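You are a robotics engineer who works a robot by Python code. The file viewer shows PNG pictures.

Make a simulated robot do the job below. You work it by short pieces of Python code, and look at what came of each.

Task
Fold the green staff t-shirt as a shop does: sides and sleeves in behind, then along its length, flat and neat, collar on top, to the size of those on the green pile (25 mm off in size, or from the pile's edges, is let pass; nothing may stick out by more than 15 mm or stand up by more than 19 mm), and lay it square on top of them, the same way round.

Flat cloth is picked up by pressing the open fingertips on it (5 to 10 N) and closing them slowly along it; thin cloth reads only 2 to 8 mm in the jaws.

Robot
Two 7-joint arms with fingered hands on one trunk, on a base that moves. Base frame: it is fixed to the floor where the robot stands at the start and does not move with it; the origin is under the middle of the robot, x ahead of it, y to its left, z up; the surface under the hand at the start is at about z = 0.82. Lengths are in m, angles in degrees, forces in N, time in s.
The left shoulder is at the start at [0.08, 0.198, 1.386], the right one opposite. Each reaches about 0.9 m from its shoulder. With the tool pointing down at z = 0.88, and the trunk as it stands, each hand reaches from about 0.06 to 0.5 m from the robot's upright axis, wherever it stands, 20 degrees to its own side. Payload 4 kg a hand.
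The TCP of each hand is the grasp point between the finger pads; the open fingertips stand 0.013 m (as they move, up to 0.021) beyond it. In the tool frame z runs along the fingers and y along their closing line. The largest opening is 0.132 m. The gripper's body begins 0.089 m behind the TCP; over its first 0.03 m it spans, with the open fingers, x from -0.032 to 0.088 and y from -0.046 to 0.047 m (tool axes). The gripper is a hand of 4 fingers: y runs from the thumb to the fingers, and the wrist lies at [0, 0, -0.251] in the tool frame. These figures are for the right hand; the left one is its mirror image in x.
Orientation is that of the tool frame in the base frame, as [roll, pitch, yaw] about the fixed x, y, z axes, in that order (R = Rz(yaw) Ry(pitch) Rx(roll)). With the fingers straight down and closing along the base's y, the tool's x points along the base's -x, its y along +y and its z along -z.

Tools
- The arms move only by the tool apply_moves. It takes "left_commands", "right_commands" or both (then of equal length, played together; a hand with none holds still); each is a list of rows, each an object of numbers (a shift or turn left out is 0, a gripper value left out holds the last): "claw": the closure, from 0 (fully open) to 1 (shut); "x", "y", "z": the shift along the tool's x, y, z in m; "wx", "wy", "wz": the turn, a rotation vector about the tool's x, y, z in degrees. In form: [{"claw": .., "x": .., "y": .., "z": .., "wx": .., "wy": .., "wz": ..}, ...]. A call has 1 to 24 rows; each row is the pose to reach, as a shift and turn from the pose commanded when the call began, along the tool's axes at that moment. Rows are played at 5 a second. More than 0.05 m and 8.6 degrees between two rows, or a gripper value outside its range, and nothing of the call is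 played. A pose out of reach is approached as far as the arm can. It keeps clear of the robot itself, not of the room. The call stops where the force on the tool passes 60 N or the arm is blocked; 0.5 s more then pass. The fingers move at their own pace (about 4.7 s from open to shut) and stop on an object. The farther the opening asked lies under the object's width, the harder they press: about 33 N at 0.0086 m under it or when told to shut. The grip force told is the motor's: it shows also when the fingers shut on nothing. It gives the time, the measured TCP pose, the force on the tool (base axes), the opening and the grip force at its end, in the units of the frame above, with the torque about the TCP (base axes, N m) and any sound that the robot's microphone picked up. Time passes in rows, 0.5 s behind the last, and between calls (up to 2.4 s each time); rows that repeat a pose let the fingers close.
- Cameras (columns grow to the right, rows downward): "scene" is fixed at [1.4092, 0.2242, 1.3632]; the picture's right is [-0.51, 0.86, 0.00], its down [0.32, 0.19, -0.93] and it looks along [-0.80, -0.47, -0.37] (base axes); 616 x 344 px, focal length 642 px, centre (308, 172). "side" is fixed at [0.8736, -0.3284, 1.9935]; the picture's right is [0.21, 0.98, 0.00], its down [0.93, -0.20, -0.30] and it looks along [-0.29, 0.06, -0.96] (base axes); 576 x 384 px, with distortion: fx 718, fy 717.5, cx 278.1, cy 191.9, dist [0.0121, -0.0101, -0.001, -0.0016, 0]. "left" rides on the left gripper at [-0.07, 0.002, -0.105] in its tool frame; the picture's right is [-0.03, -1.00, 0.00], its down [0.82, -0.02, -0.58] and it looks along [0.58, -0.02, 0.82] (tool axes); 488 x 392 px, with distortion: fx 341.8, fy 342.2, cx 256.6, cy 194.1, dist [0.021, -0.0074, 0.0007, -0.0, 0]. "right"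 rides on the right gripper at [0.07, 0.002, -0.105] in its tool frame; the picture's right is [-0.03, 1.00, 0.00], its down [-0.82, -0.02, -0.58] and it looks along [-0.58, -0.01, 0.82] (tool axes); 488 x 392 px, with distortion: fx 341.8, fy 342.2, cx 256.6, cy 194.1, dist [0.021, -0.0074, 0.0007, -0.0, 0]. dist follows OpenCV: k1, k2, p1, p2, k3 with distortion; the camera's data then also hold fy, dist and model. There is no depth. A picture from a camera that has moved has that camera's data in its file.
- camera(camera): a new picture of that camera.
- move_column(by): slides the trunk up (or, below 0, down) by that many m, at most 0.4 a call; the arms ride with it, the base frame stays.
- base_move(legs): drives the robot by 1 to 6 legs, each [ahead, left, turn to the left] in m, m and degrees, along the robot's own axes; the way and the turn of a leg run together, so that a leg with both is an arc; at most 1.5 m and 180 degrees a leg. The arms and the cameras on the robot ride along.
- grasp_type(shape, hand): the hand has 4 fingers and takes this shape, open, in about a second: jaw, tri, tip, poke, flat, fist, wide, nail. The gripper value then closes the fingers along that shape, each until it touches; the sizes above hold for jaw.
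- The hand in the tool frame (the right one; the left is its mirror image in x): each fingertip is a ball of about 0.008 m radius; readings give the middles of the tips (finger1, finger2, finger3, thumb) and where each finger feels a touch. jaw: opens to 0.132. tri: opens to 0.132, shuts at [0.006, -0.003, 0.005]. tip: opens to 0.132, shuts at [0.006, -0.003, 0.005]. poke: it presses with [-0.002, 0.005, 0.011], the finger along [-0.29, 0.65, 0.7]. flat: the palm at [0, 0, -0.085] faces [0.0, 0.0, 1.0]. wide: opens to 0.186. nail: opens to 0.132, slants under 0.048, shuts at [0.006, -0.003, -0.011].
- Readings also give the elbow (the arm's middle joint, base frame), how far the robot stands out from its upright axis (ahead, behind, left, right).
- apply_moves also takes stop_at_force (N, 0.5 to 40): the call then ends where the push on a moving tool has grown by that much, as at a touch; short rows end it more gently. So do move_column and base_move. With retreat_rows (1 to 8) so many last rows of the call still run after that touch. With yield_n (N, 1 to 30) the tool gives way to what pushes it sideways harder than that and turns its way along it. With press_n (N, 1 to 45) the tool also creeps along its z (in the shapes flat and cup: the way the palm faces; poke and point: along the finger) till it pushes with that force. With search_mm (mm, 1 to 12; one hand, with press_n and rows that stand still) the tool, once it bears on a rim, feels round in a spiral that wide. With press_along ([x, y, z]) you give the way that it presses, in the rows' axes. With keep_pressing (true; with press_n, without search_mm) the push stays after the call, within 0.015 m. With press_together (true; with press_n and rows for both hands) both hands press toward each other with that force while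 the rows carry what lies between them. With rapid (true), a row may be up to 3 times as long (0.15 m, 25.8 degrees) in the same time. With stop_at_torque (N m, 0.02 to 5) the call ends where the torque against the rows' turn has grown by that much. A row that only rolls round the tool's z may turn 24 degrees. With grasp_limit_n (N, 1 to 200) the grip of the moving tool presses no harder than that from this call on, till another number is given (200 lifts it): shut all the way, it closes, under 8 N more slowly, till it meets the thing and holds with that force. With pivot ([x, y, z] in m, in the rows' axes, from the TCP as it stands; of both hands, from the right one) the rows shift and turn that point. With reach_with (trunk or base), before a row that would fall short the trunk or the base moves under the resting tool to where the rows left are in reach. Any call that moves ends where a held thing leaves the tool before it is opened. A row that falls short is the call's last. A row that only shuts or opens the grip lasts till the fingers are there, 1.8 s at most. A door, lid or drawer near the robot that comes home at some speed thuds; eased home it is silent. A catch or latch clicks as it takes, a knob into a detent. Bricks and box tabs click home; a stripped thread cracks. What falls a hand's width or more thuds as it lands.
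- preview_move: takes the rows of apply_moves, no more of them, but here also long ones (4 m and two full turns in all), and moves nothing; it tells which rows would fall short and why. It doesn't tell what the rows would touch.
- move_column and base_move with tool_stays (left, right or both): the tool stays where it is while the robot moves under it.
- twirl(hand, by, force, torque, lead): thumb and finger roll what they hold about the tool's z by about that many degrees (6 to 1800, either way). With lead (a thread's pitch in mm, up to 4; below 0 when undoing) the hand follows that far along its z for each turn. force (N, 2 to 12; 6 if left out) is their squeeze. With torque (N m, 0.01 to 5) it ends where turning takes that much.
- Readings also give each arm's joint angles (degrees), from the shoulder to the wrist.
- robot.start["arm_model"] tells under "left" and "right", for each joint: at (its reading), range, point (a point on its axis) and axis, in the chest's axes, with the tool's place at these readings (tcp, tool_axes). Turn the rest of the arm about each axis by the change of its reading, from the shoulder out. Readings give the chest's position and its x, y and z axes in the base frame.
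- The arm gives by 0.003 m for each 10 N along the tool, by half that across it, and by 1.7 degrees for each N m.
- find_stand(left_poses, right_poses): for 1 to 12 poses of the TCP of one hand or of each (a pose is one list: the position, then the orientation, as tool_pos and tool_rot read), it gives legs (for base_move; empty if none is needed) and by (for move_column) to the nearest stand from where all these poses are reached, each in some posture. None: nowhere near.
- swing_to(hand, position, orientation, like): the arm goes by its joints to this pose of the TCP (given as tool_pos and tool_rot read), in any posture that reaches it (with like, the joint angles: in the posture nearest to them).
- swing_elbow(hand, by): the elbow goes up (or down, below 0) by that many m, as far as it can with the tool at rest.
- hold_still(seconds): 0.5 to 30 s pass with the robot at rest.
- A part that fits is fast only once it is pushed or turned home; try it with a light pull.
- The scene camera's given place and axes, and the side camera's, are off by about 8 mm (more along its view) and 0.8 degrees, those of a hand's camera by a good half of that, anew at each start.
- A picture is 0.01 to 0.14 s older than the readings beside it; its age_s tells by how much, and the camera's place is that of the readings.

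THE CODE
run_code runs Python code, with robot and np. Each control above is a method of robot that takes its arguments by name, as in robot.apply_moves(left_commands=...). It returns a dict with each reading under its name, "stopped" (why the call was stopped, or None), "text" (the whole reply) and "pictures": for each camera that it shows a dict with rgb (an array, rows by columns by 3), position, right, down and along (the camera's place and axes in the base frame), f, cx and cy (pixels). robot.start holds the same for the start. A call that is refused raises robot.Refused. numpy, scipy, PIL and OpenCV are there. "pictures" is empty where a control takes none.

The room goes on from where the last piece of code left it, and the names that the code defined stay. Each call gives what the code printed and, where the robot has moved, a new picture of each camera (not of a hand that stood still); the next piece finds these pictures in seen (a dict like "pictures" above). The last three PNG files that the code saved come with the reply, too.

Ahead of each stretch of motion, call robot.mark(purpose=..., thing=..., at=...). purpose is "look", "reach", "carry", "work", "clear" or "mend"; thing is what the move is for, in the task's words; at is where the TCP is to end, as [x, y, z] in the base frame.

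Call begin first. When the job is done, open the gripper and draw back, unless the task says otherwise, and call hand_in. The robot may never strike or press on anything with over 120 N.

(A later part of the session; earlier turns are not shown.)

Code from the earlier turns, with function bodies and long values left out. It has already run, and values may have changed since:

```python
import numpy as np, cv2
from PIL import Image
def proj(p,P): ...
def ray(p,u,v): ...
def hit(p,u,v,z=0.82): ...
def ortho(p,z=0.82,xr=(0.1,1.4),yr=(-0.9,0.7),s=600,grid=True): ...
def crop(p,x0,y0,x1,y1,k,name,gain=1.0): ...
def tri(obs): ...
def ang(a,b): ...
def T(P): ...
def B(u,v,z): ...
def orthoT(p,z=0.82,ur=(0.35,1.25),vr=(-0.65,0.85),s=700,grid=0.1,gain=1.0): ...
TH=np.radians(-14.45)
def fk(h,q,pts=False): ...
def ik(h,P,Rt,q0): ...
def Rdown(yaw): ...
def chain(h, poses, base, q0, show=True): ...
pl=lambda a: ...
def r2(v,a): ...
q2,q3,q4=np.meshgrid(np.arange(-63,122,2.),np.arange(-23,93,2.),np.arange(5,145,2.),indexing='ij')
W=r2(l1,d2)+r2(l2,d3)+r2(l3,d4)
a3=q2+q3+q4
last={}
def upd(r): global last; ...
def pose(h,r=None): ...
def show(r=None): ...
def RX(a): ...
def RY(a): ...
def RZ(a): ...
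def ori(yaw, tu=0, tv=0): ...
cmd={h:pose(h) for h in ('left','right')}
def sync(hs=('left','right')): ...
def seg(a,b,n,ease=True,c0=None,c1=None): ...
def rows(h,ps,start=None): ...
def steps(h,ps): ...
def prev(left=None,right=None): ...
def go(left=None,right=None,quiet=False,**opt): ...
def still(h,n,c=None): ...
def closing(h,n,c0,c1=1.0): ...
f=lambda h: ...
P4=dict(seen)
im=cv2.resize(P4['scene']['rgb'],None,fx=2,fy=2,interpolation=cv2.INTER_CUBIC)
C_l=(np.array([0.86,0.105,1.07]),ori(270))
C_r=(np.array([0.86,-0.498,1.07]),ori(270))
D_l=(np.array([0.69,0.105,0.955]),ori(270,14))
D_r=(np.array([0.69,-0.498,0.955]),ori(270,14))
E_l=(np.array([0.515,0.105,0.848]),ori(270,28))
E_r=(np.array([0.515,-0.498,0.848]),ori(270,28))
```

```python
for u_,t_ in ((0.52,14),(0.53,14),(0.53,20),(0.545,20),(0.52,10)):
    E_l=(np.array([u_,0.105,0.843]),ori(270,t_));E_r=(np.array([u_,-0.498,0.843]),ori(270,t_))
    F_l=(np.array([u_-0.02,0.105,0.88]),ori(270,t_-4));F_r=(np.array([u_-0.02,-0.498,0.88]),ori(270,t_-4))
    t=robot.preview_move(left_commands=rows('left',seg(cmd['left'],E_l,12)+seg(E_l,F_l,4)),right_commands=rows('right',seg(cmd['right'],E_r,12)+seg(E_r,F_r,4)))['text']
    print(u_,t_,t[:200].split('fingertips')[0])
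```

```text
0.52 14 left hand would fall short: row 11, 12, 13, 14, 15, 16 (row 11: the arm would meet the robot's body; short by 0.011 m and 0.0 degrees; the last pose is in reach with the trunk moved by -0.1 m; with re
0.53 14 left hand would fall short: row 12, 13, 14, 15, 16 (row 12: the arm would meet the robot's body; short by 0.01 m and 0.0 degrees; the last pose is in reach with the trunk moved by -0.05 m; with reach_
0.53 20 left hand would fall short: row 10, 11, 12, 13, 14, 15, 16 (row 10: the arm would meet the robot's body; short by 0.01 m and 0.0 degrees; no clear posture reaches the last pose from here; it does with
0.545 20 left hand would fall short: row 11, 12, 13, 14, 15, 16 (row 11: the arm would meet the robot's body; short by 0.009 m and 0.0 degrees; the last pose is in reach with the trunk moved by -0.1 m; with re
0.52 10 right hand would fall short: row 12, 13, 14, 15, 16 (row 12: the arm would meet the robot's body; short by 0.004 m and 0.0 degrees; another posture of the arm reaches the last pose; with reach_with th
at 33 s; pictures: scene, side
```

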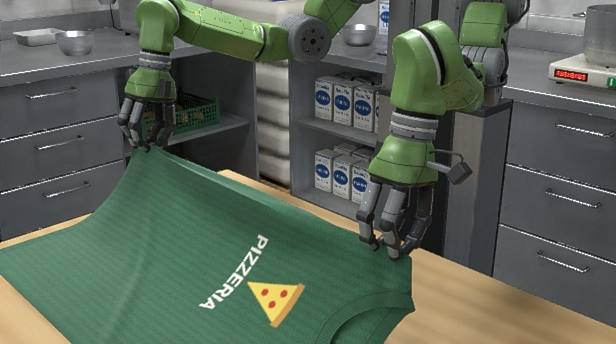

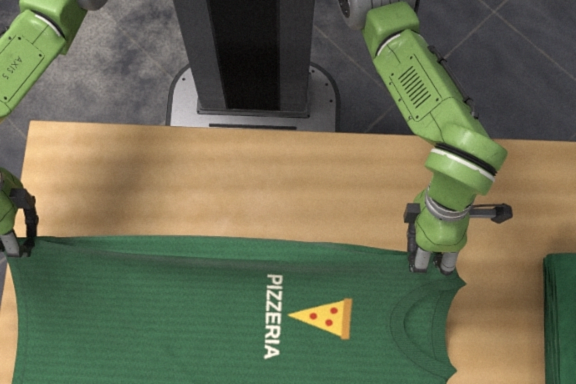

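```python
u_,t_=0.548,12
E_l=(np.array([u_,0.105,0.842]),ori(270,t_));E_r=(np.array([u_,-0.498,0.842]),ori(270,t_))
F_l=(np.array([u_-0.025,0.105,0.875]),ori(270,4));F_r=(np.array([u_-0.025,-0.498,0.875]),ori(270,4))
t=robot.preview_move(left_commands=rows('left',seg(cmd['left'],E_l,12)+seg(E_l,F_l,4)),right_commands=rows('right',seg(cmd['right'],E_r,12)+seg(E_r,F_r,4)))['text']
print(t)
if t.startswith('every row'):
    robot.mark(purpose='work',thing='green staff t-shirt, near side fold',at=B(*E_l[0]).tolist())
    r=go(seg(cmd['left'],E_l,14),seg(cmd['right'],E_r,14))
```

```text
every row is in reach
left fingertips at the last pose, as now bent (base frame): [[0.529, -0.009, 0.873], [0.52, -0.044, 0.872], [0.536, -0.048, 0.874], [0.547, -0.014, 0.874]]
right fingertips at the last pose, as now bent (base frame): [[0.371, -0.629, 0.872], [0.379, -0.594, 0.872], [0.393, -0.598, 0.873], [0.387, -0.633, 0.872]]
left synced, off 0.1183 1.3
right synced, off 0.1169 1.5
t 35.1 stopped stopped in row 7 (right hand): the arm was blocked (arm near the robot's body); the commanded pose is now the measured one
base [ 0.236 -0.196] -0.3 chest z 1.3833
left [0.641, 0.1049, 0.9151] z [ 0.228 -0.004 -0.974] x [ 0.004 -1.     0.005] F [-1.159 -0.712 -0.1  ] w 0.0107 g 33.2 q [22.4, -40.0, 60.4, 85.8, 147.0, 115.1, -59.2]
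right [0.6398, -0.4986, 0.9144] z [ 0.233  0.003 -0.972] x [-0.001 -1.    -0.003] F [ 0.088  1.262 -0.6  ] w 0.012 g 33.0 q [20.7, -42.9, 64.1, 83.5, 148.3, 112.3, -56.9]
at 36 s; pictures: scene, right, left, side
```

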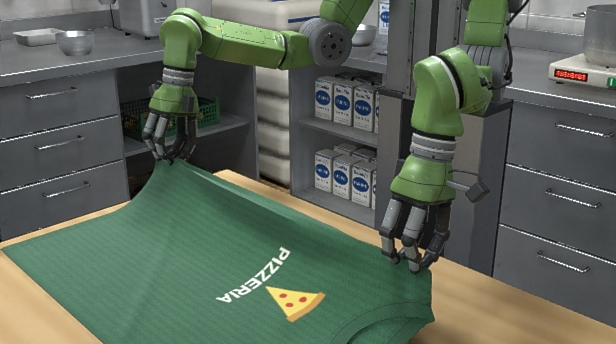

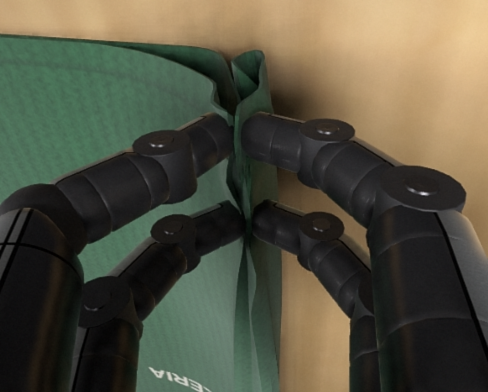

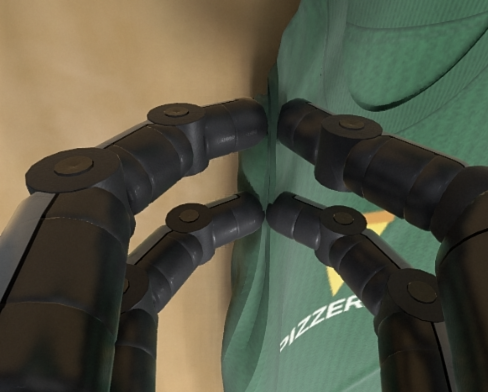

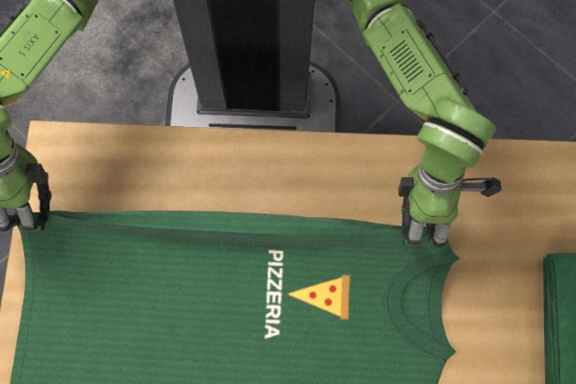

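```python
for lim in (-36,-42):
  print('J2>',lim)
  for tilt in (-10,0,10,20):
    ok=(a3-tilt<116)&(a3-tilt>15)&(q2>=lim)
    t=W[ok]+0.251*np.array([np.sin(np.radians(tilt)),-np.cos(np.radians(tilt))])
    print(' tilt',tilt,' '.join(f'{dz}:{t[s,0].min():.2f}-{t[s,0].max():.2f}' for dz in (-0.6,-0.55,-0.5,-0.45,-0.4,-0.365,-0.33,-0.3,-0.25,-0.2) for s in [abs(t[:,1]-dz)<0.003] if s.any()))
print(last['text'])
```

```text
J2> -36
 tilt -10 -0.6:0.03-0.50 -0.55:0.06-0.53 -0.5:0.09-0.55 -0.45:0.30-0.57 -0.4:0.33-0.59 -0.365:0.39-0.59 -0.33:0.43-0.60 -0.3:0.45-0.60 -0.25:0.54-0.60 -0.2:0.57-0.60
 tilt 0 -0.6:0.07-0.55 -0.55:0.10-0.57 -0.5:0.13-0.60 -0.45:0.26-0.62 -0.4:0.33-0.63 -0.365:0.35-0.64 -0.33:0.41-0.64 -0.3:0.44-0.64 -0.25:0.48-0.65 -0.2:0.53-0.64
 tilt 10 -0.6:0.12-0.59 -0.55:0.14-0.62 -0.5:0.17-0.64 -0.45:0.20-0.66 -0.4:0.27-0.67 -0.365:0.33-0.68 -0.33:0.36-0.68 -0.3:0.38-0.69 -0.25:0.46-0.69 -0.2:0.50-0.69
 tilt 20 -0.6:0.16-0.62 -0.55:0.17-0.65 -0.5:0.21-0.68 -0.45:0.23-0.70 -0.4:0.24-0.71 -0.365:0.24-0.72 -0.33:0.32-0.73 -0.3:0.35-0.73 -0.25:0.39-0.73 -0.2:0.47-0.73
J2> -42
 tilt -10 -0.6:0.00-0.50 -0.55:0.03-0.53 -0.5:0.07-0.55 -0.45:0.27-0.57 -0.4:0.33-0.59 -0.365:0.39-0.59 -0.33:0.43-0.60 -0.3:0.45-0.60 -0.25:0.54-0.60 -0.2:0.57-0.60
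 tilt 0 -0.6:0.04-0.55 -0.55:0.08-0.57 -0.5:0.12-0.60 -0.45:0.14-0.62 -0.4:0.31-0.63 -0.365:0.33-0.64 -0.33:0.41-0.64 -0.3:0.44-0.64 -0.25:0.48-0.65 -0.2:0.53-0.64
 tilt 10 -0.6:0.09-0.59 -0.55:0.12-0.62 -0.5:0.15-0.64 -0.45:0.18-0.66 -0.4:0.19-0.67 -0.365:0.31-0.68 -0.33:0.34-0.68 -0.3:0.38-0.69 -0.25:0.46-0.69 -0.2:0.50-0.69
 tilt 20 -0.6:0.12-0.62 -0.55:0.15-0.65 -0.5:0.20-0.68 -0.45:0.22-0.70 -0.4:0.23-0.71 -0.365:0.23-0.72 -0.33:0.28-0.73 -0.3:0.33-0.73 -0.25:0.37-0.73 -0.2:0.47-0.73
t: 35.1
left_tool_pos: [0.6469, -0.0584, 0.9151]
left_tool_rot: [-166.8, -0.3, -104.2]
left_contact_force: [-1.3, -0.4, -0.1]
left_moment: [-0.33, -0.16, 0.02]
left_gripper_width: 0.0107
left_grip_force: 33.2
left_shape: jaw
left_fingertips: [[-0.0179, 0.0081, 0.0016], [0.0182, 0.0077, 0.0032], [0.0172, -0.0079, 0.0025], [-0.0184, -0.0102, 0.0035]]
left_joint angles: [22.4, -40.0, 60.4, 85.8, 147.0, 115.1, -59.2]
left_elbow: [0.289, -0.083, 1.11]
right_tool_pos: [0.4951, -0.6425, 0.9144]
right_tool_rot: [-166.5, 0.2, -104.5]
right_contact_force: [0.4, 1.2, -0.6]
right_moment: [0.07, 0.03, 0.07]
right_gripper_width: 0.012
right_grip_force: 33.0
right_shape: jaw
right_fingertips: [[0.0179, 0.0071, 0.0025], [-0.0173, 0.0079, 0.0015], [-0.0184, -0.0068, 0.0017], [0.0182, -0.0104, 0.0025]]
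right_joint angles: [20.7, -42.9, 64.1, 83.5, 148.3, 112.3, -56.9]
right_elbow: [0.188, -0.452, 1.117]
left joints allow a turn about the tool's z of: [30.0, -240.0]
right joints allow a turn about the tool's z of: [230.0, 0.0]
trunk travel left (down, up): [-0.792, 0.048]
robot x, y, heading: [0.18, -0.2484, -14.7]
stands out: [0.45, 0.28, 0.4, 0.39]
chest position: [0.1794, -0.2526, 1.3833]
chest axes: [[0.9672, -0.254, -0.0017], [0.254, 0.9672, -0.0001], [0.0017, -0.0004, 1.0]]
stops so far: 1
stopped in row 7 (right hand): the arm was blocked (arm near the robot's body); the commanded pose is now the measured one
at 36 s; pictures: none, as the robot has not moved
```

```python
E_l=(np.array([0.568,0.105,0.840]),ori(270,0));E_r=(np.array([0.568,-0.498,0.840]),ori(270,0))
pl_=seg(cmd['left'],E_l,12);pr_=seg(cmd['right'],E_r,12)
def basenow():
    c=T(last['chest position']);return (c[0],c[1],last['robot x, y, heading'][2]-np.degrees(TH),c[2])
q=chain('right',[(p[0],p[1]) for p in pr_[2::3]],basenow(),last['right_joint angles'])
if q[1]>-43:
    r=go(pl_,pr_)
```

```text
right [ 0.625 -0.499  0.899] [ 21. -43.  63.  82. 147. 113. -58.] 0.0
right [ 0.604 -0.498  0.877] [ 21. -44.  63.  80. 145. 113. -58.] 0.0
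right [ 0.583 -0.498  0.855] [ 21. -44.  61.  78. 144. 114. -59.] 0.0
right [ 0.568 -0.498  0.84 ] [ 22. -44.  60.  76. 143. 114. -59.] 0.0
at 36 s; pictures: none, as the robot has not moved
```

```python
E_l=(np.array([0.578,0.105,0.839]),ori(270,0));E_r=(np.array([0.578,-0.498,0.839]),ori(270,0))
robot.mark(purpose='work',thing='green staff t-shirt, near side fold',at=B(*E_l[0]).tolist())
r=go(seg(cmd['left'],E_l,12),seg(cmd['right'],E_r,12))
```

```text
t 39.0 stopped None
base [ 0.236 -0.196] -0.3 chest z 1.3834
left [0.577, 0.105, 0.8398] z [ 0.002 -0.    -1.   ] x [-0.003 -1.    -0.   ] F [ 1.652 -0.4    0.7  ] w 0.0106 g 33.0 q [22.7, -39.6, 56.1, 78.1, 141.4, 115.9, -61.2]
right [0.5776, -0.4984, 0.8399] z [ 0.003 -0.003 -1.   ] x [ 0.001 -1.     0.003] F [2.774 2.057 2.8  ] w 0.0118 g 32.9 q [20.6, -41.9, 59.8, 75.4, 142.4, 113.8, -58.4]
at 39 s; pictures: scene, right, left, side
```

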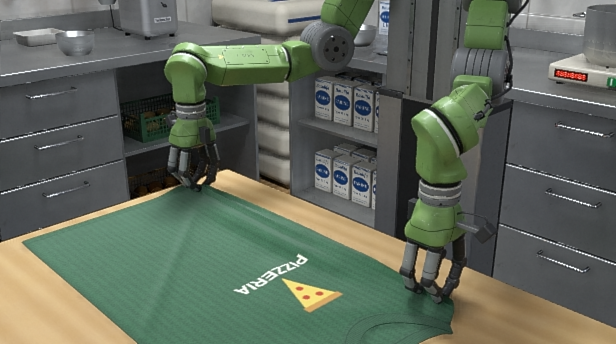

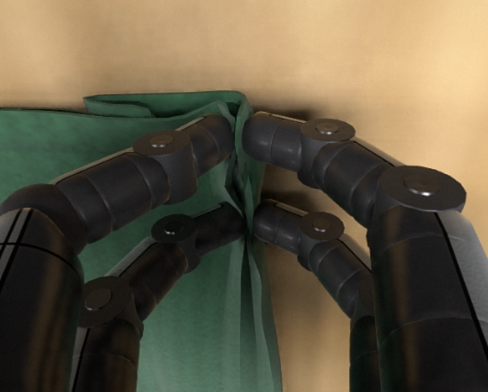

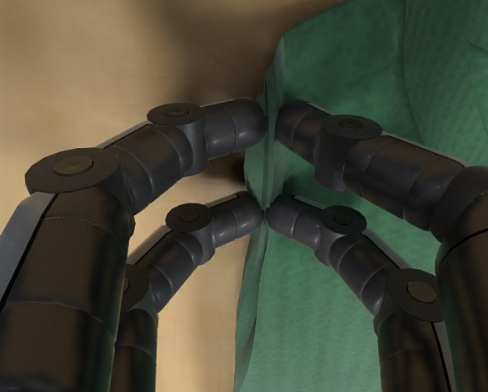

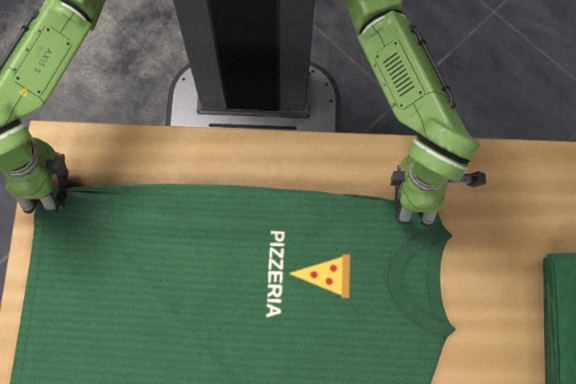

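```python
def release(h,du,tilt,end,n=7):
    P,R=cmd[h]
    a=(P+[0,0,0.002],R);b=(P+[du,0,0.005],ori(270,tilt));c=(P+[du,0,0.04],ori(270,tilt))
    return seg(cmd[h],a,2,False,1.0,0.86)+seg(a,b,4,False,0.86,0.72)+seg(b,c,3,False,0.72,0.62)+seg(c,end,n,True,0.62,0.58)
pl_=release('left',-0.025,-6,(np.array([0.69,0.10,0.96]),ori(270)));pr_=release('right',-0.025,-6,(np.array([0.69,-0.495,0.96]),ori(270)))
robot.mark(purpose='clear',thing='green staff t-shirt',at=B(0.69,0.10,0.96).tolist())
r=go(pl_,pr_)
```

```text
left synced, off 0.1682 5.8
right synced, off 0.1688 5.7
t 41.4 stopped stopped in row 9 (left hand): the arm was blocked (arm near the robot's body); the commanded pose is now the measured one
base [ 0.236 -0.196] -0.3 chest z 1.3786
left [0.5531, 0.105, 0.8625] z [-0.101  0.    -0.995] x [-0.003 -1.     0.   ] F [1.294 2.192 0.7  ] w 0.0442 g 0.1 q [22.7, -42.9, 62.5, 77.7, 131.6, 128.8, -69.1]
right [0.5531, -0.4985, 0.8614] z [-0.099  0.    -0.995] x [-0.001 -1.     0.   ] F [ 1.473 -2.512  0.7  ] w 0.0446 g 0.0 q [20.6, -43.0, 62.3, 77.9, 131.9, 128.5, -67.3]
at 41 s; pictures: scene, right, left, side
```

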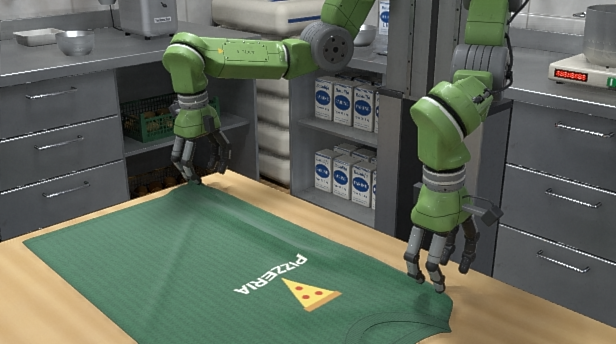

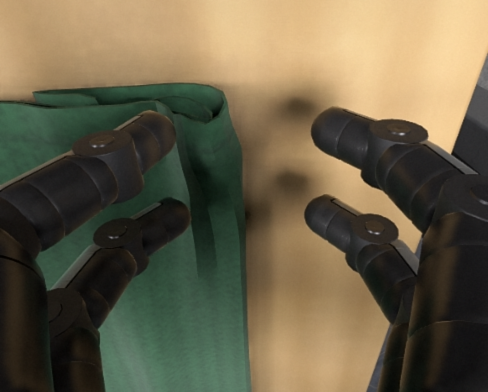

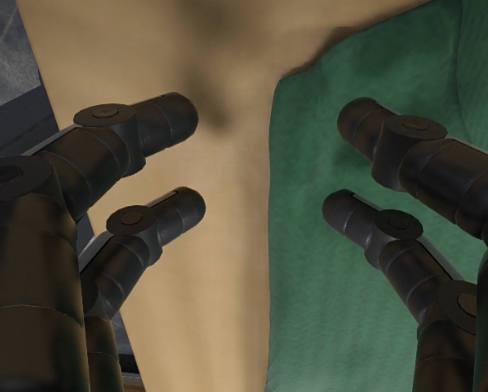

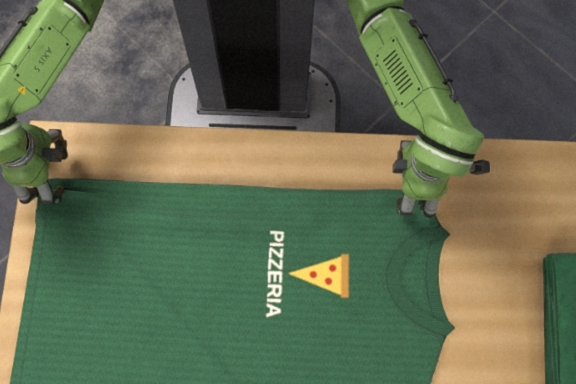

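```python
claw={'left':0.66,'right':0.66}
P5=dict(seen)
Image.fromarray(orthoT(P5['side'],z=0.824,ur=(0.45,0.9),vr=(-0.6,0.25),s=1400,grid=0.05,gain=1.3)).save('a.png')
Image.fromarray(orthoT(P5['scene'],z=0.824,ur=(0.45,1.1),vr=(-0.6,0.25),s=1300,grid=0.05,gain=1.3)).save('b.png')
crop(P5['right'],10,50,300,300,4,'c.png',1.5)
print(T(hit(P5['right'],245,250,0.824)),T(hit(P5['right'],248,390,0.824)),T(hit(P5['right'],35,93,0.824)),T(hit(P5['left'],270,150,0.824)),T(hit(P5['left'],266,390,0.824)))
```

```text
[ 0.557 -0.43   0.824] [ 0.562 -0.268  0.824] [ 0.635 -0.525  0.824] [0.556 0.098 0.824] [ 0.563 -0.133  0.824]
at 41 s; pictures: a.png, b.png, c.png
```

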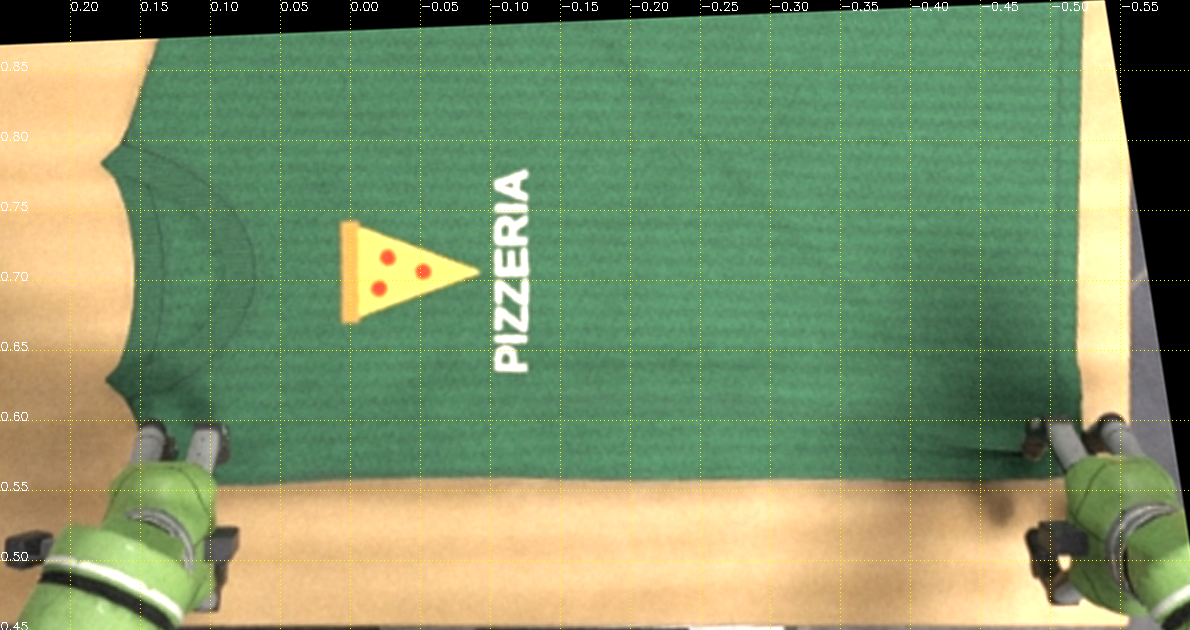

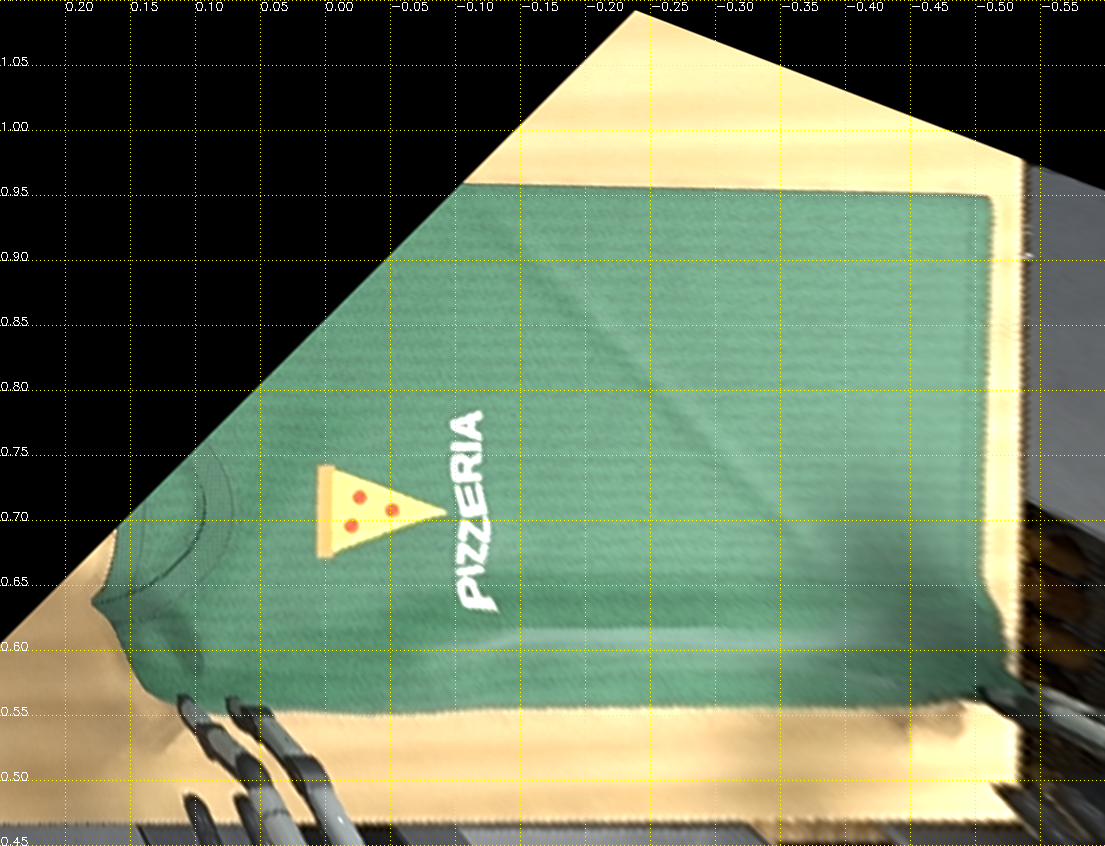

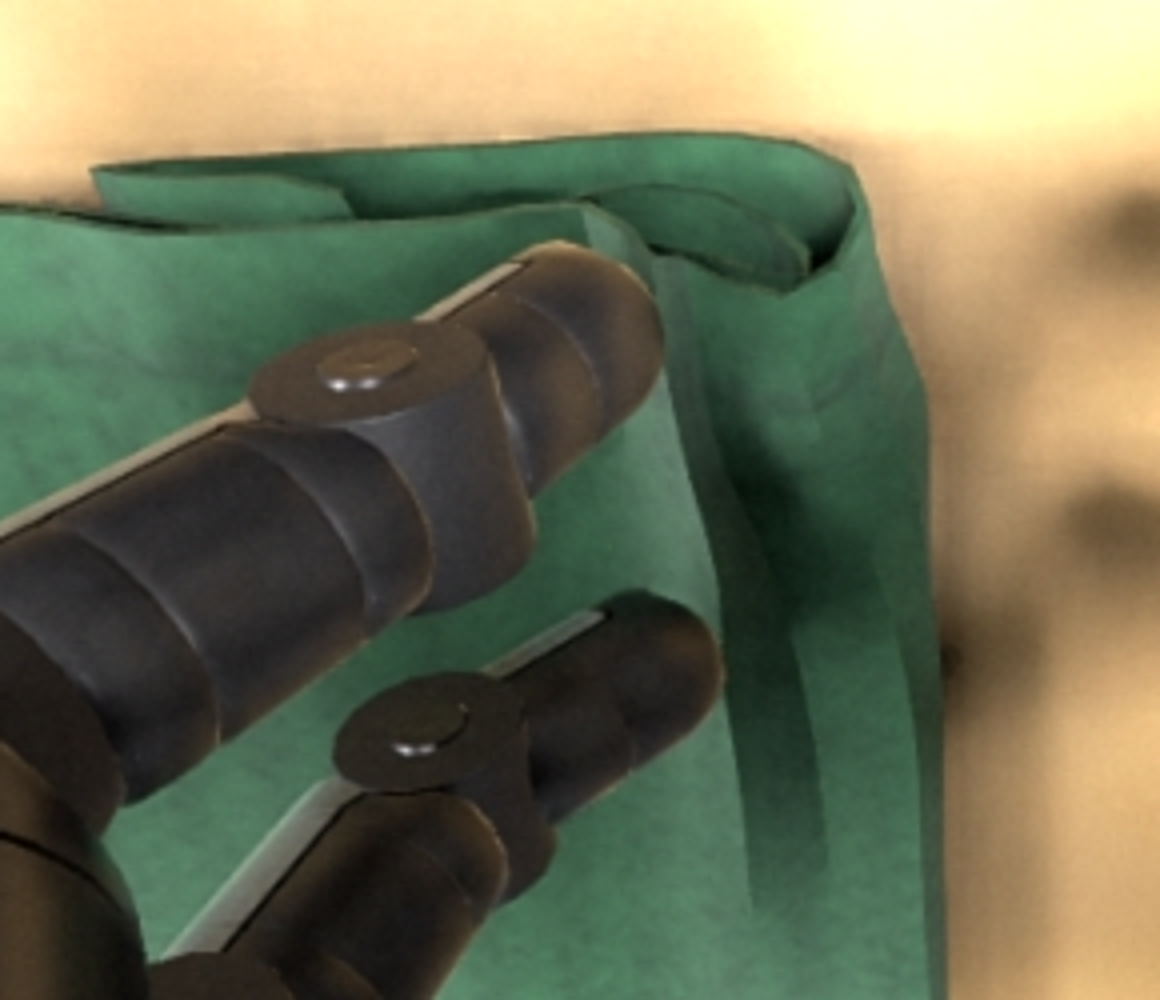

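```python
def simJ(h,ps,base=None,q=None):
    base=base or basenow();q=np.array(q if q is not None else last[h+'_joint angles'],float)
    Rb=RZ(base[2]);c=np.array([base[0],base[1],base[3]]);out=[]
    for p in ps:
        q,e=ik(h,Rb.T@(np.array(p[0])-c),Rb.T@p[1],q);out.append(np.r_[q,e])
    return np.array(out)
for h,v in (('left',0.10),('right',-0.495)):
  for dzc in (0,0.045):
    for tl in (15,25,35):
        G=(np.array([0.856,v,0.85]),ori(270));G2=(np.array([0.829,v,0.836]),ori(270));H=(np.array([0.635,v,1.06]),ori(270,tl))
        b=list(basenow());b[3]+=dzc
        o=simJ(h,seg(cmd[h],G,8,False)+[G2]+seg(G2,H,12,False),tuple(b))
        print(h,dzc,tl,'pinch',np.round(o[7]),'top',np.round(o[-1]),'min J2',o[8:,1].min().round(),'err',o[:,7].max().round(1))
```

```text
left 0 15 pinch [ 11.  34.  19.  30. 149. 101. -42.   0.] top [ 22. -46.  83.  89. 126. 147. -78.   0.] min J2 -46.0 err 0.0
left 0 25 pinch [ 11.  34.  19.  30. 149. 101. -42.   0.] top [ 25. -46.  70. 106. 141. 135. -70.   0.] min J2 -46.0 err 0.0
left 0 35 pinch [ 11.  34.  19.  30. 149. 101. -42.   0.] top [ 30. -48.  58. 118. 156. 119. -64.   0.] min J2 -48.0 err 0.0
left 0.045 15 pinch [ 11.  44.   6.  23. 154.  87. -36.   0.] top [ 22. -42.  70.  95. 132. 140. -73.   0.] min J2 -42.0 err 0.0
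left 0.045 25 pinch [ 11.  44.   6.  23. 154.  87. -36.   0.] top [ 26. -43.  58. 109. 146. 125. -65.   0.] min J2 -43.0 err 0.0
left 0.045 35 pinch [ 11.  44.   6.  23. 154.  87. -36.   0.] top [ 30. -46.  49. 118. 162. 109. -60.   0.] min J2 -46.0 err 0.0
right 0 15 pinch [ 10.  35.  19.  29. 149. 100. -41.   0.] top [ 21. -46.  83.  89. 126. 147. -78.   0.] min J2 -46.0 err 0.0
right 0 25 pinch [ 10.  35.  19.  29. 149. 100. -41.   0.] top [ 24. -46.  69. 106. 141. 134. -70.   0.] min J2 -46.0 err 0.0
right 0 35 pinch [ 10.  35.  19.  29. 149. 100. -41.   0.] top [ 29. -48.  58. 118. 156. 118. -63.   0.] min J2 -48.0 err 0.0
right 0.045 15 pinch [ 10.  46.   4.  22. 155.  86. -35.   0.] top [ 21. -41.  69.  95. 132. 140. -73.   0.] min J2 -41.0 err 0.0
right 0.045 25 pinch [ 10.  46.   4.  22. 155.  86. -35.   0.] top [ 24. -43.  58. 109. 146. 126. -65.   0.] min J2 -43.0 err 0.0
right 0.045 35 pinch [ 10.  46.   4.  22. 155.  86. -35.   0.] top [ 29. -46.  48. 118. 161. 109. -59.   0.] min J2 -46.0 err 0.0
at 41 s; pictures: none, as the robot has not moved
```

```python
def arc(a,b,n,hgt,c0=None,c1=None):
    ps=seg(a,b,n,True,c0,c1)
    return [(p[0]+[0,0,hgt*np.sin(np.pi*(i+1)/n)],p[1],p[2]) for i,p in enumerate(ps)]
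G_l=(np.array([0.856,0.102,0.848]),ori(270));G_r=(np.array([0.855,-0.492,0.848]),ori(270))
pl_=arc(cmd['left'],G_l,12,0.03,0.66,0.6);pr_=arc(cmd['right'],G_r,12,0.03,0.66,0.6)
print(np.round(simJ('left',pl_)[:3]))
robot.mark(purpose='reach',thing='green staff t-shirt, far side',at=B(0.856,0.102,0.835).tolist())
r=go(pl_,pr_)
```

```text
[[ 21. -40.  63.  75. 131. 130. -69.   0.]
 [ 20. -36.  64.  72. 130. 132. -68.   0.]
 [ 19. -32.  63.  69. 130. 132. -67.   0.]]
t 45.1 stopped None
base [ 0.236 -0.196] -0.3 chest z 1.3786
left [0.8561, 0.1021, 0.8477] z [-0.    -0.002 -1.   ] x [-0.001 -1.     0.002] F [-0.615  1.184  0.5  ] w 0.051 g 0.1 q [11.4, 32.9, 20.4, 31.3, 148.6, 101.8, -42.8]
right [0.8552, -0.4918, 0.8484] z [ 0.002 -0.    -1.   ] x [-0.001 -1.    -0.   ] F [ 0.25  -0.968  1.6  ] w 0.0514 g 0.0 q [9.6, 31.9, 21.2, 31.8, 148.3, 102.2, -41.7]
at 45 s; pictures: scene, right, left, side
```

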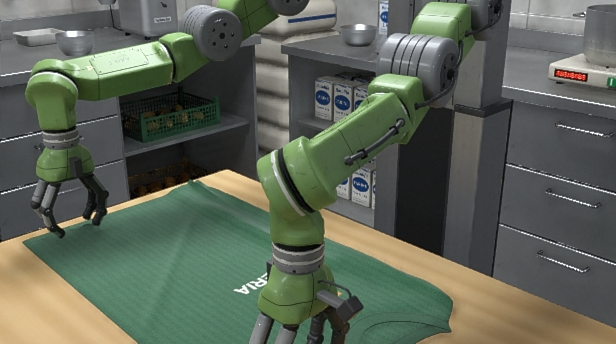

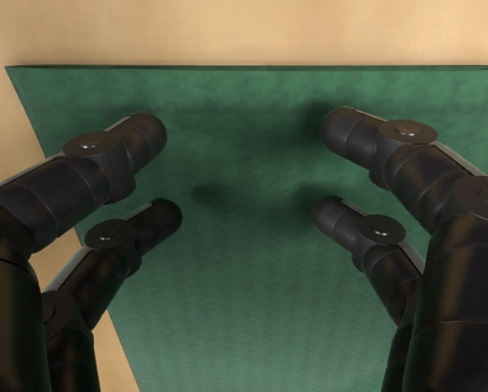

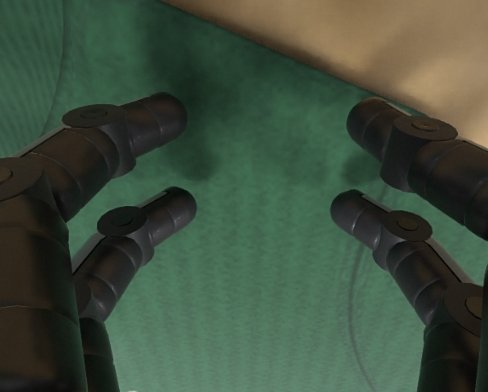

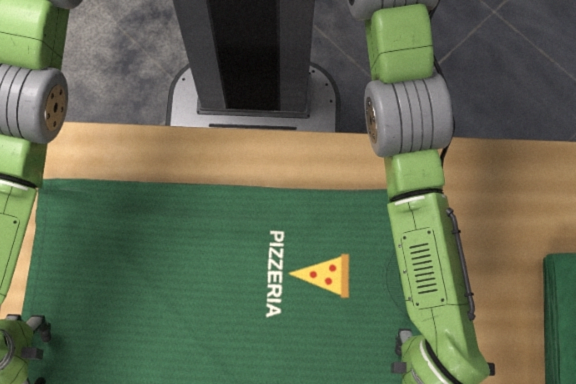

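```python
P6=dict(seen)
print(T(hit(P6['right'],6,66,0.823)),T(hit(P6['right'],138,391,0.823)),T(hit(P6['right'],250,67,0.823)),T(hit(P6['left'],165,1,0.823)),T(hit(P6['left'],425,113,0.823)))
crop(P6['scene'],130,150,290,250,6,'a.png',1.3)
Image.fromarray(orthoT(P6['side'],z=0.824,ur=(0.45,0.9),vr=(-0.6,0.25),s=1400,grid=0.05,gain=1.3)).save('b.png')
```

```text
[ 0.945 -0.529  0.823] [ 0.951 -0.286  0.823] [ 0.856 -0.527  0.823] [0.824 0.157 0.823] [0.923 0.12  0.823]
at 45 s; pictures: a.png, b.png
```

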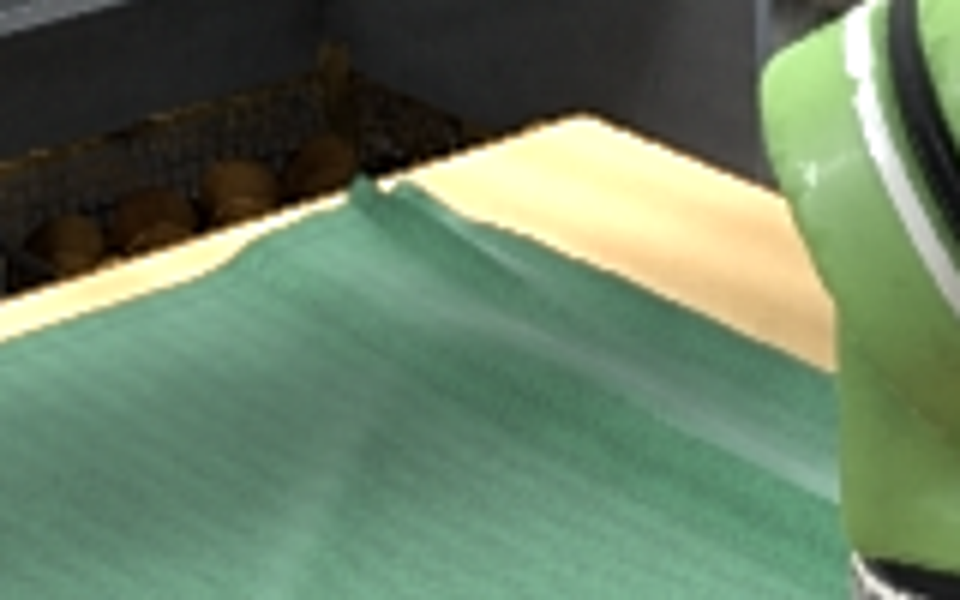

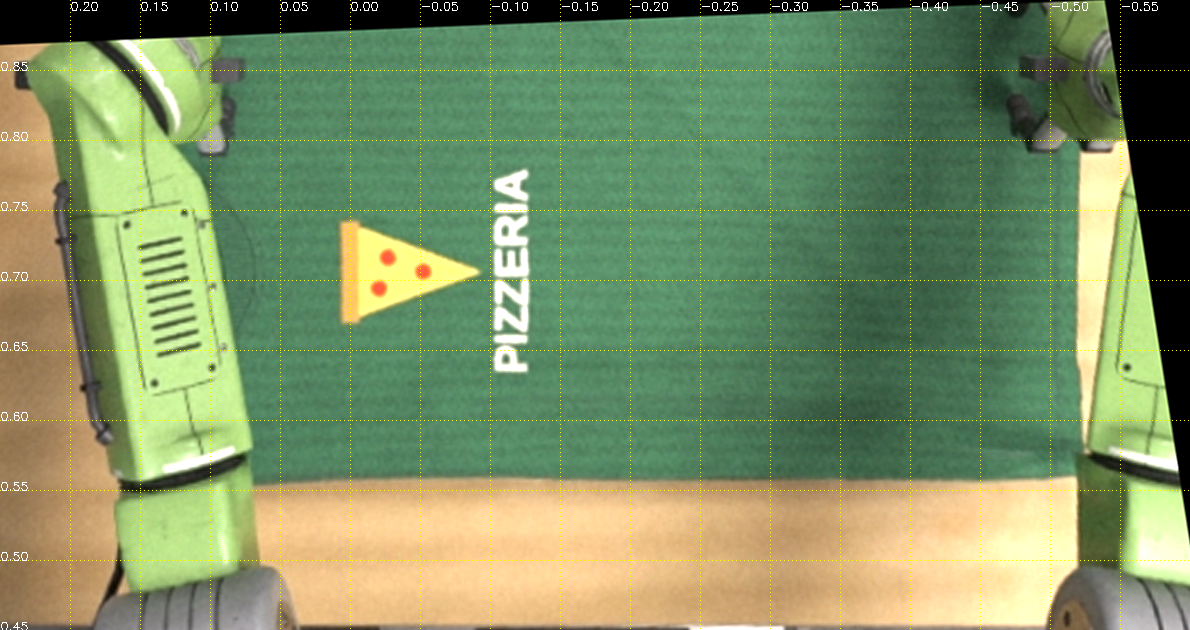

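```python
def touch(h,dP,n=8):
    P,R=cmd[h];a=(P+dP,R)
    return seg(cmd[h],a,3,False)+[(a[0],R,None)]*(n-3)
robot.mark(purpose='reach',thing='green staff t-shirt, far side',at=B(0.83,0.102,0.834).tolist())
r=go(touch('left',np.array([-0.001,0,-0.008])),touch('right',np.array([-0.003,0,-0.008])),press_n=7)
def pinch(h,dP,c0,n=16):
    P,R=cmd[h];a=(P+dP,R)
    return still(h,2)+seg(cmd[h],a,n,False,c0,1.0)+[(a[0],R,1.0)]*3
if min(r['left_contact_force'][2],r['right_contact_force'][2])>3:
    r=go(pinch('left',np.array([-0.025,0,0]),0.6),pinch('right',np.array([-0.025,0,0]),0.6),press_n=7)
```

```text
left synced, off 0.0045 0.2
right synced, off 0.0043 0.2
t 47.2 stopped None
base [ 0.236 -0.196] -0.3 chest z 1.3786
left [0.8554, 0.1026, 0.8356] z [-0.    -0.003 -1.   ] x [-0.001 -1.     0.003] F [ 1.771 -0.06   7.   ] w 0.0518 g 0.1 q [11.4, 35.0, 17.2, 29.8, 150.1, 98.4, -41.4]
right [0.8533, -0.4917, 0.8359] z [ 0.003  0.    -1.   ] x [ 0.001 -1.    -0.   ] F [ 1.409 -0.257  7.8  ] w 0.0534 g 0.1 q [9.7, 33.4, 18.5, 30.8, 149.7, 99.1, -40.3]
left synced, off 0.0024 0.3
right synced, off 0.0027 0.3
t 51.6 stopped None
base [ 0.236 -0.196] -0.3 chest z 1.3786
left [0.8321, 0.1024, 0.834] z [ 0.005 -0.003 -1.   ] x [-0.001 -1.     0.003] F [4.485 0.226 7.1  ] w 0.0118 g 33.4 q [12.0, 25.1, 24.3, 36.4, 148.0, 103.2, -44.0]
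right [0.8292, -0.4917, 0.8334] z [ 0.009 -0.002 -1.   ] x [-0.001 -1.     0.002] F [ 4.453 -2.054  5.9  ] w 0.0138 g 32.9 q [10.1, 23.6, 25.3, 37.4, 147.6, 103.5, -42.7]
at 52 s; pictures: scene, right, left, side
```

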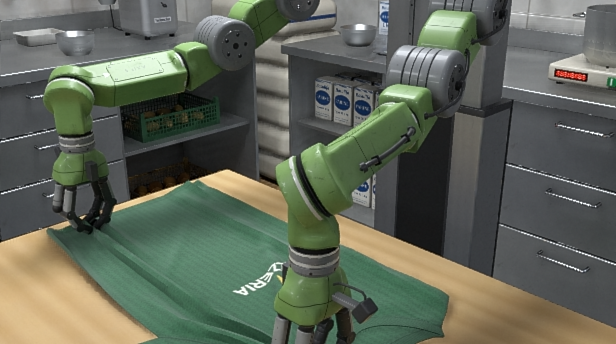

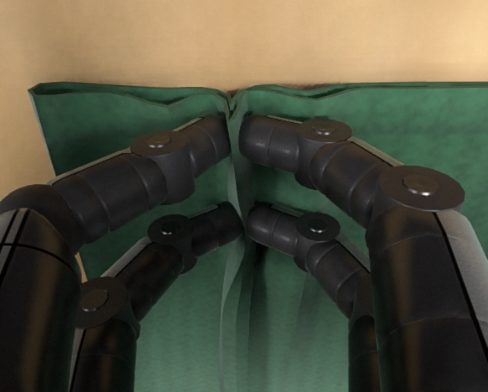

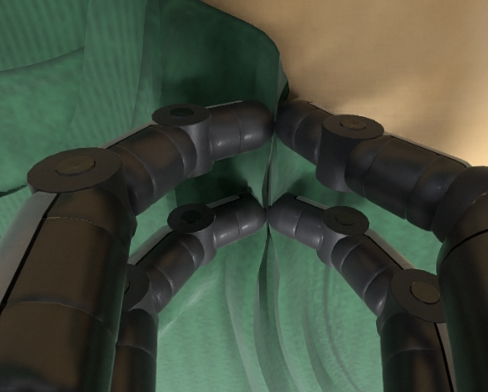

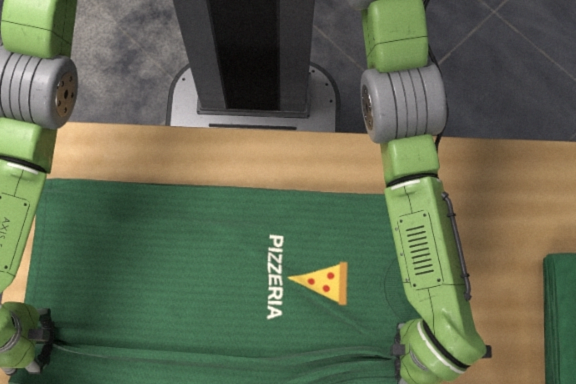

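```python
P7=dict(seen)
Image.fromarray(orthoT(P7['side'],z=0.824,ur=(0.45,0.9),vr=(-0.6,0.25),s=1400,grid=0.05,gain=1.3)).save('a.png')
Image.fromarray(orthoT(P7['scene'],z=0.826,ur=(0.45,1.1),vr=(-0.6,0.25),s=1300,grid=0.05,gain=1.3)).save('b.png')
print(last['left_fingertips'],last['right_fingertips'])
print(T(hit(P7['right'],28,88,0.825)))
```

```text
[[-0.0176, 0.006, 0.0012], [0.0173, 0.0075, 0.0018], [0.0173, -0.0089, 0.0028], [-0.0187, -0.0099, 0.0026]] [[0.0179, 0.005, 0.0004], [-0.018, 0.0071, 0.0026], [-0.0184, -0.008, 0.0021], [0.0174, -0.0106, 0.0031]]
[ 0.904 -0.526  0.825]
at 52 s; pictures: a.png, b.png
```

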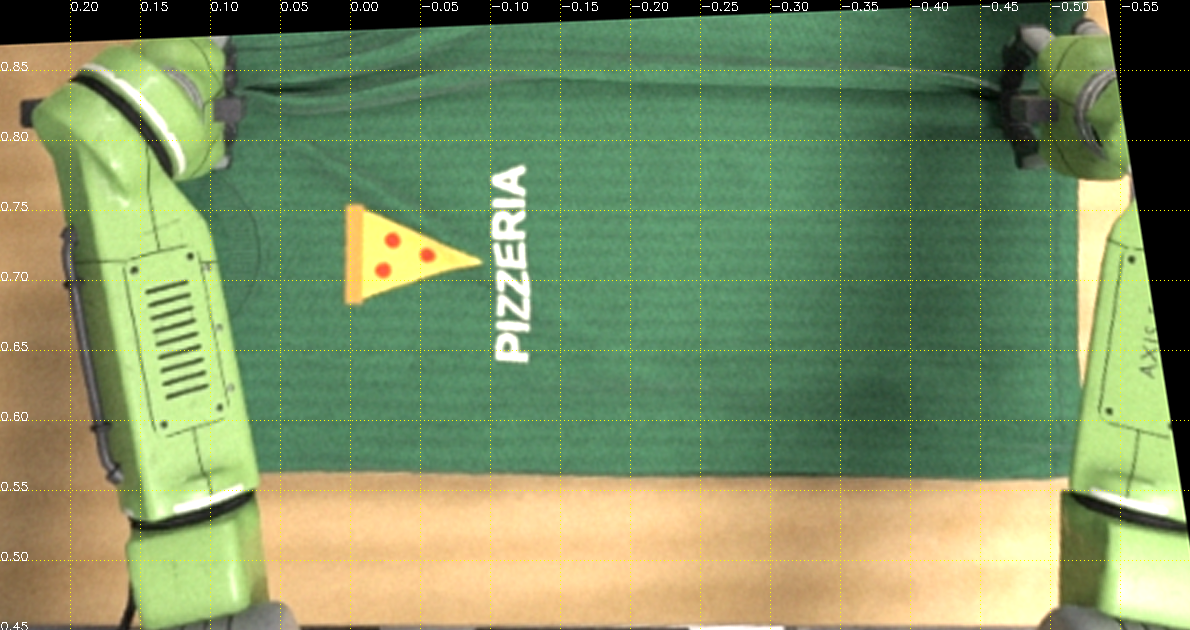

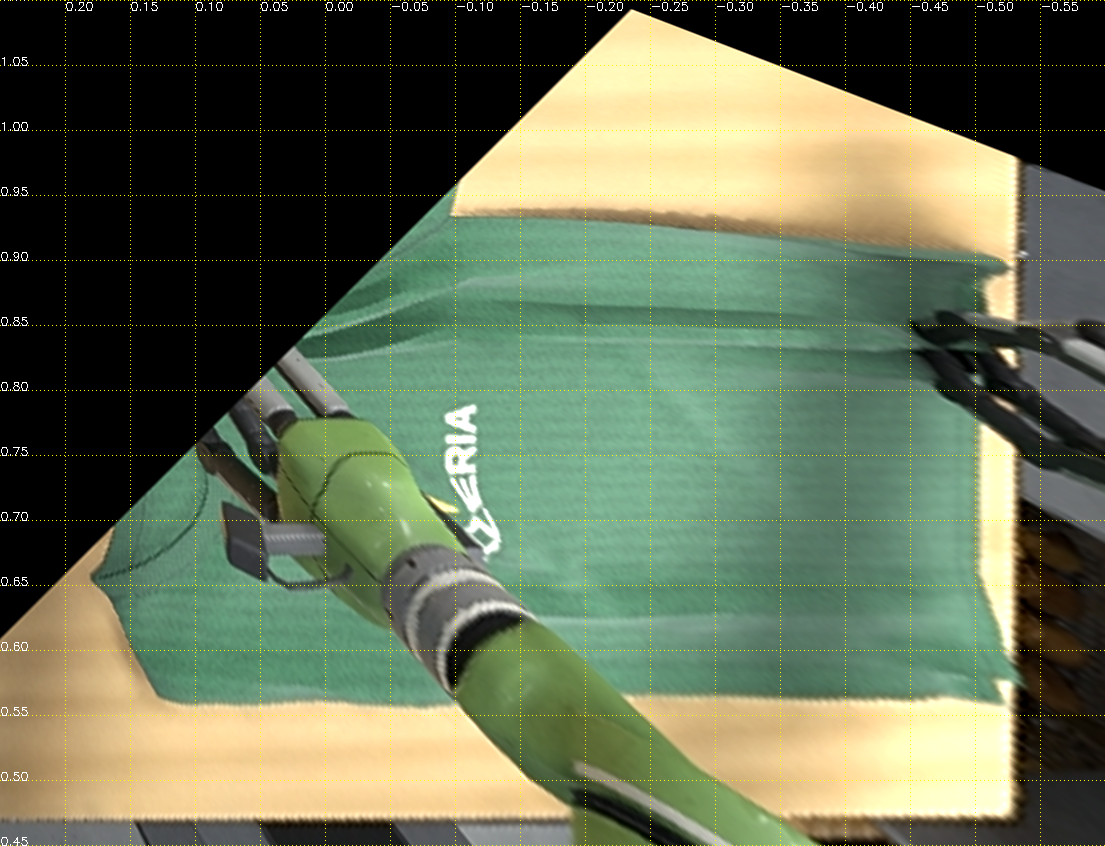

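```python
H_l=(np.array([0.768,0.105,0.935]),ori(270,4));H_r=(np.array([0.766,-0.495,0.935]),ori(270,4))
robot.mark(purpose='work',thing='green staff t-shirt, far side fold',at=B(0.63,0.105,1.06).tolist())
r=go(seg(cmd['left'],H_l,9),seg(cmd['right'],H_r,9))
b=list(basenow());b[0]-=0.075
for h,v in (('left',0.105),('right',-0.495)):
    o=simJ(h,seg((cmd[h][0]-[0.075,0,0],cmd[h][1]),(np.array([0.628,v,1.06]),ori(270,15)),8),tuple(b));print(np.round(o[-1]))
```

```text
t 54.1 stopped None
base [ 0.236 -0.196] -0.3 chest z 1.3786
left [0.7664, 0.104, 0.9318] z [ 0.061  0.002 -0.998] x [ 0.001 -1.    -0.002] F [ 0.462 -0.191 -1.3  ] w 0.0118 g 32.4 q [14.0, -3.0, 53.2, 56.4, 134.1, 129.5, -60.2]
right [0.765, -0.495, 0.9323] z [ 0.063  0.002 -0.998] x [-0.001 -1.    -0.002] F [ 1.63  -0.716 -1.4  ] w 0.0136 g 32.3 q [12.4, -3.5, 53.5, 56.7, 134.1, 129.7, -59.2]
[ 18. -29.  79.  76. 126. 146. -74.   0.]
[ 17. -29.  79.  76. 126. 146. -73.   0.]
at 55 s; pictures: scene, right, left, side
```

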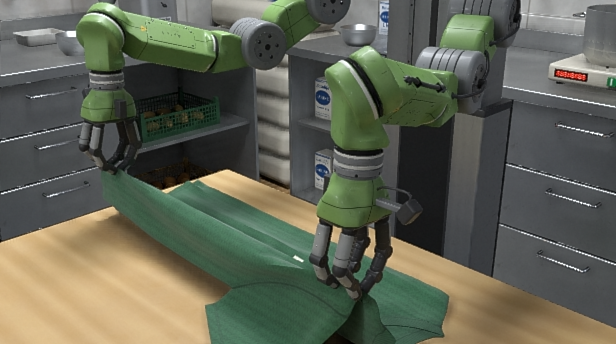

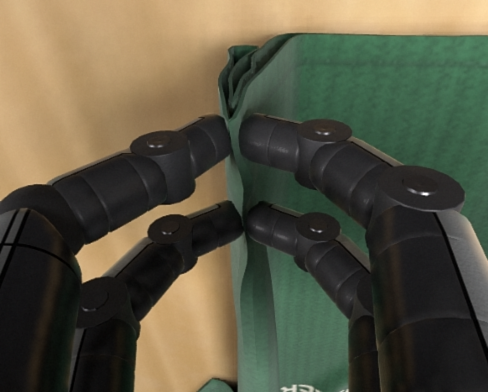

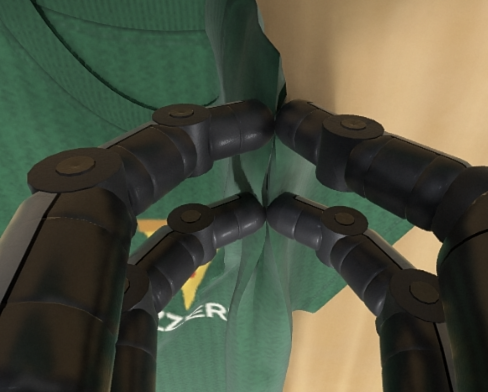

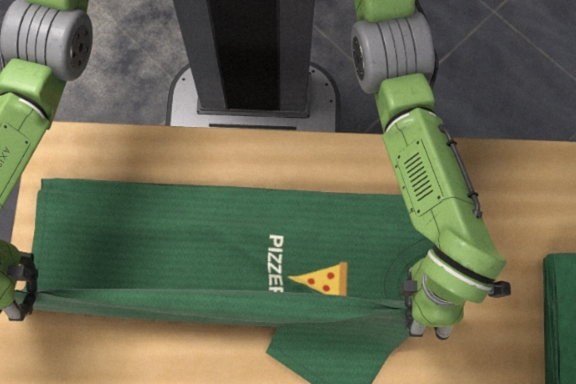

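```python
r=upd(robot.base_move(legs=[[-0.075,0,0]]));sync();show()
vl,vr=cmd['left'][0][1],cmd['right'][0][1]
I_l=(np.array([0.628,vl+0.002,1.06]),ori(270,15));I_r=(np.array([0.626,vr-0.002,1.06]),ori(270,15))
r=go(seg(cmd['left'],I_l,10),seg(cmd['right'],I_r,10))
```

```text
t 60.2 stopped None
base [ 0.163 -0.201] -0.3 chest z 1.3786
left [0.6868, 0.1049, 0.9329] z [ 0.068  0.002 -0.998] x [ 0.001 -1.    -0.002] F [ 0.525  1.168 -0.6  ] w 0.0118 g 32.7 q [14.1, -3.1, 53.0, 56.7, 134.4, 129.1, -60.1]
right [0.6855, -0.4947, 0.9333] z [ 0.063  0.002 -0.998] x [-0.001 -1.    -0.002] F [ 0.615 -1.184  0.   ] w 0.0136 g 33.4 q [12.4, -3.3, 53.3, 56.5, 134.2, 129.6, -59.1]
t 63.8 stopped None
base [ 0.157 -0.2  ] -0.5 chest z 1.3786
left [0.6307, 0.107, 1.0584] z [ 0.254 -0.006 -0.967] x [-0.004 -1.     0.005] F [ 1.437 -0.766 -1.5  ] w 0.0117 g 32.9 q [19.1, -27.5, 78.6, 74.9, 126.6, 146.3, -75.2]
right [0.6295, -0.497, 1.0585] z [ 0.259 -0.001 -0.966] x [-0.003 -1.     0.   ] F [ 0.965  0.662 -2.9  ] w 0.0134 g 33.0 q [16.7, -28.4, 78.3, 76.3, 126.3, 145.7, -72.9]
at 64 s; pictures: scene, right, left, side
```

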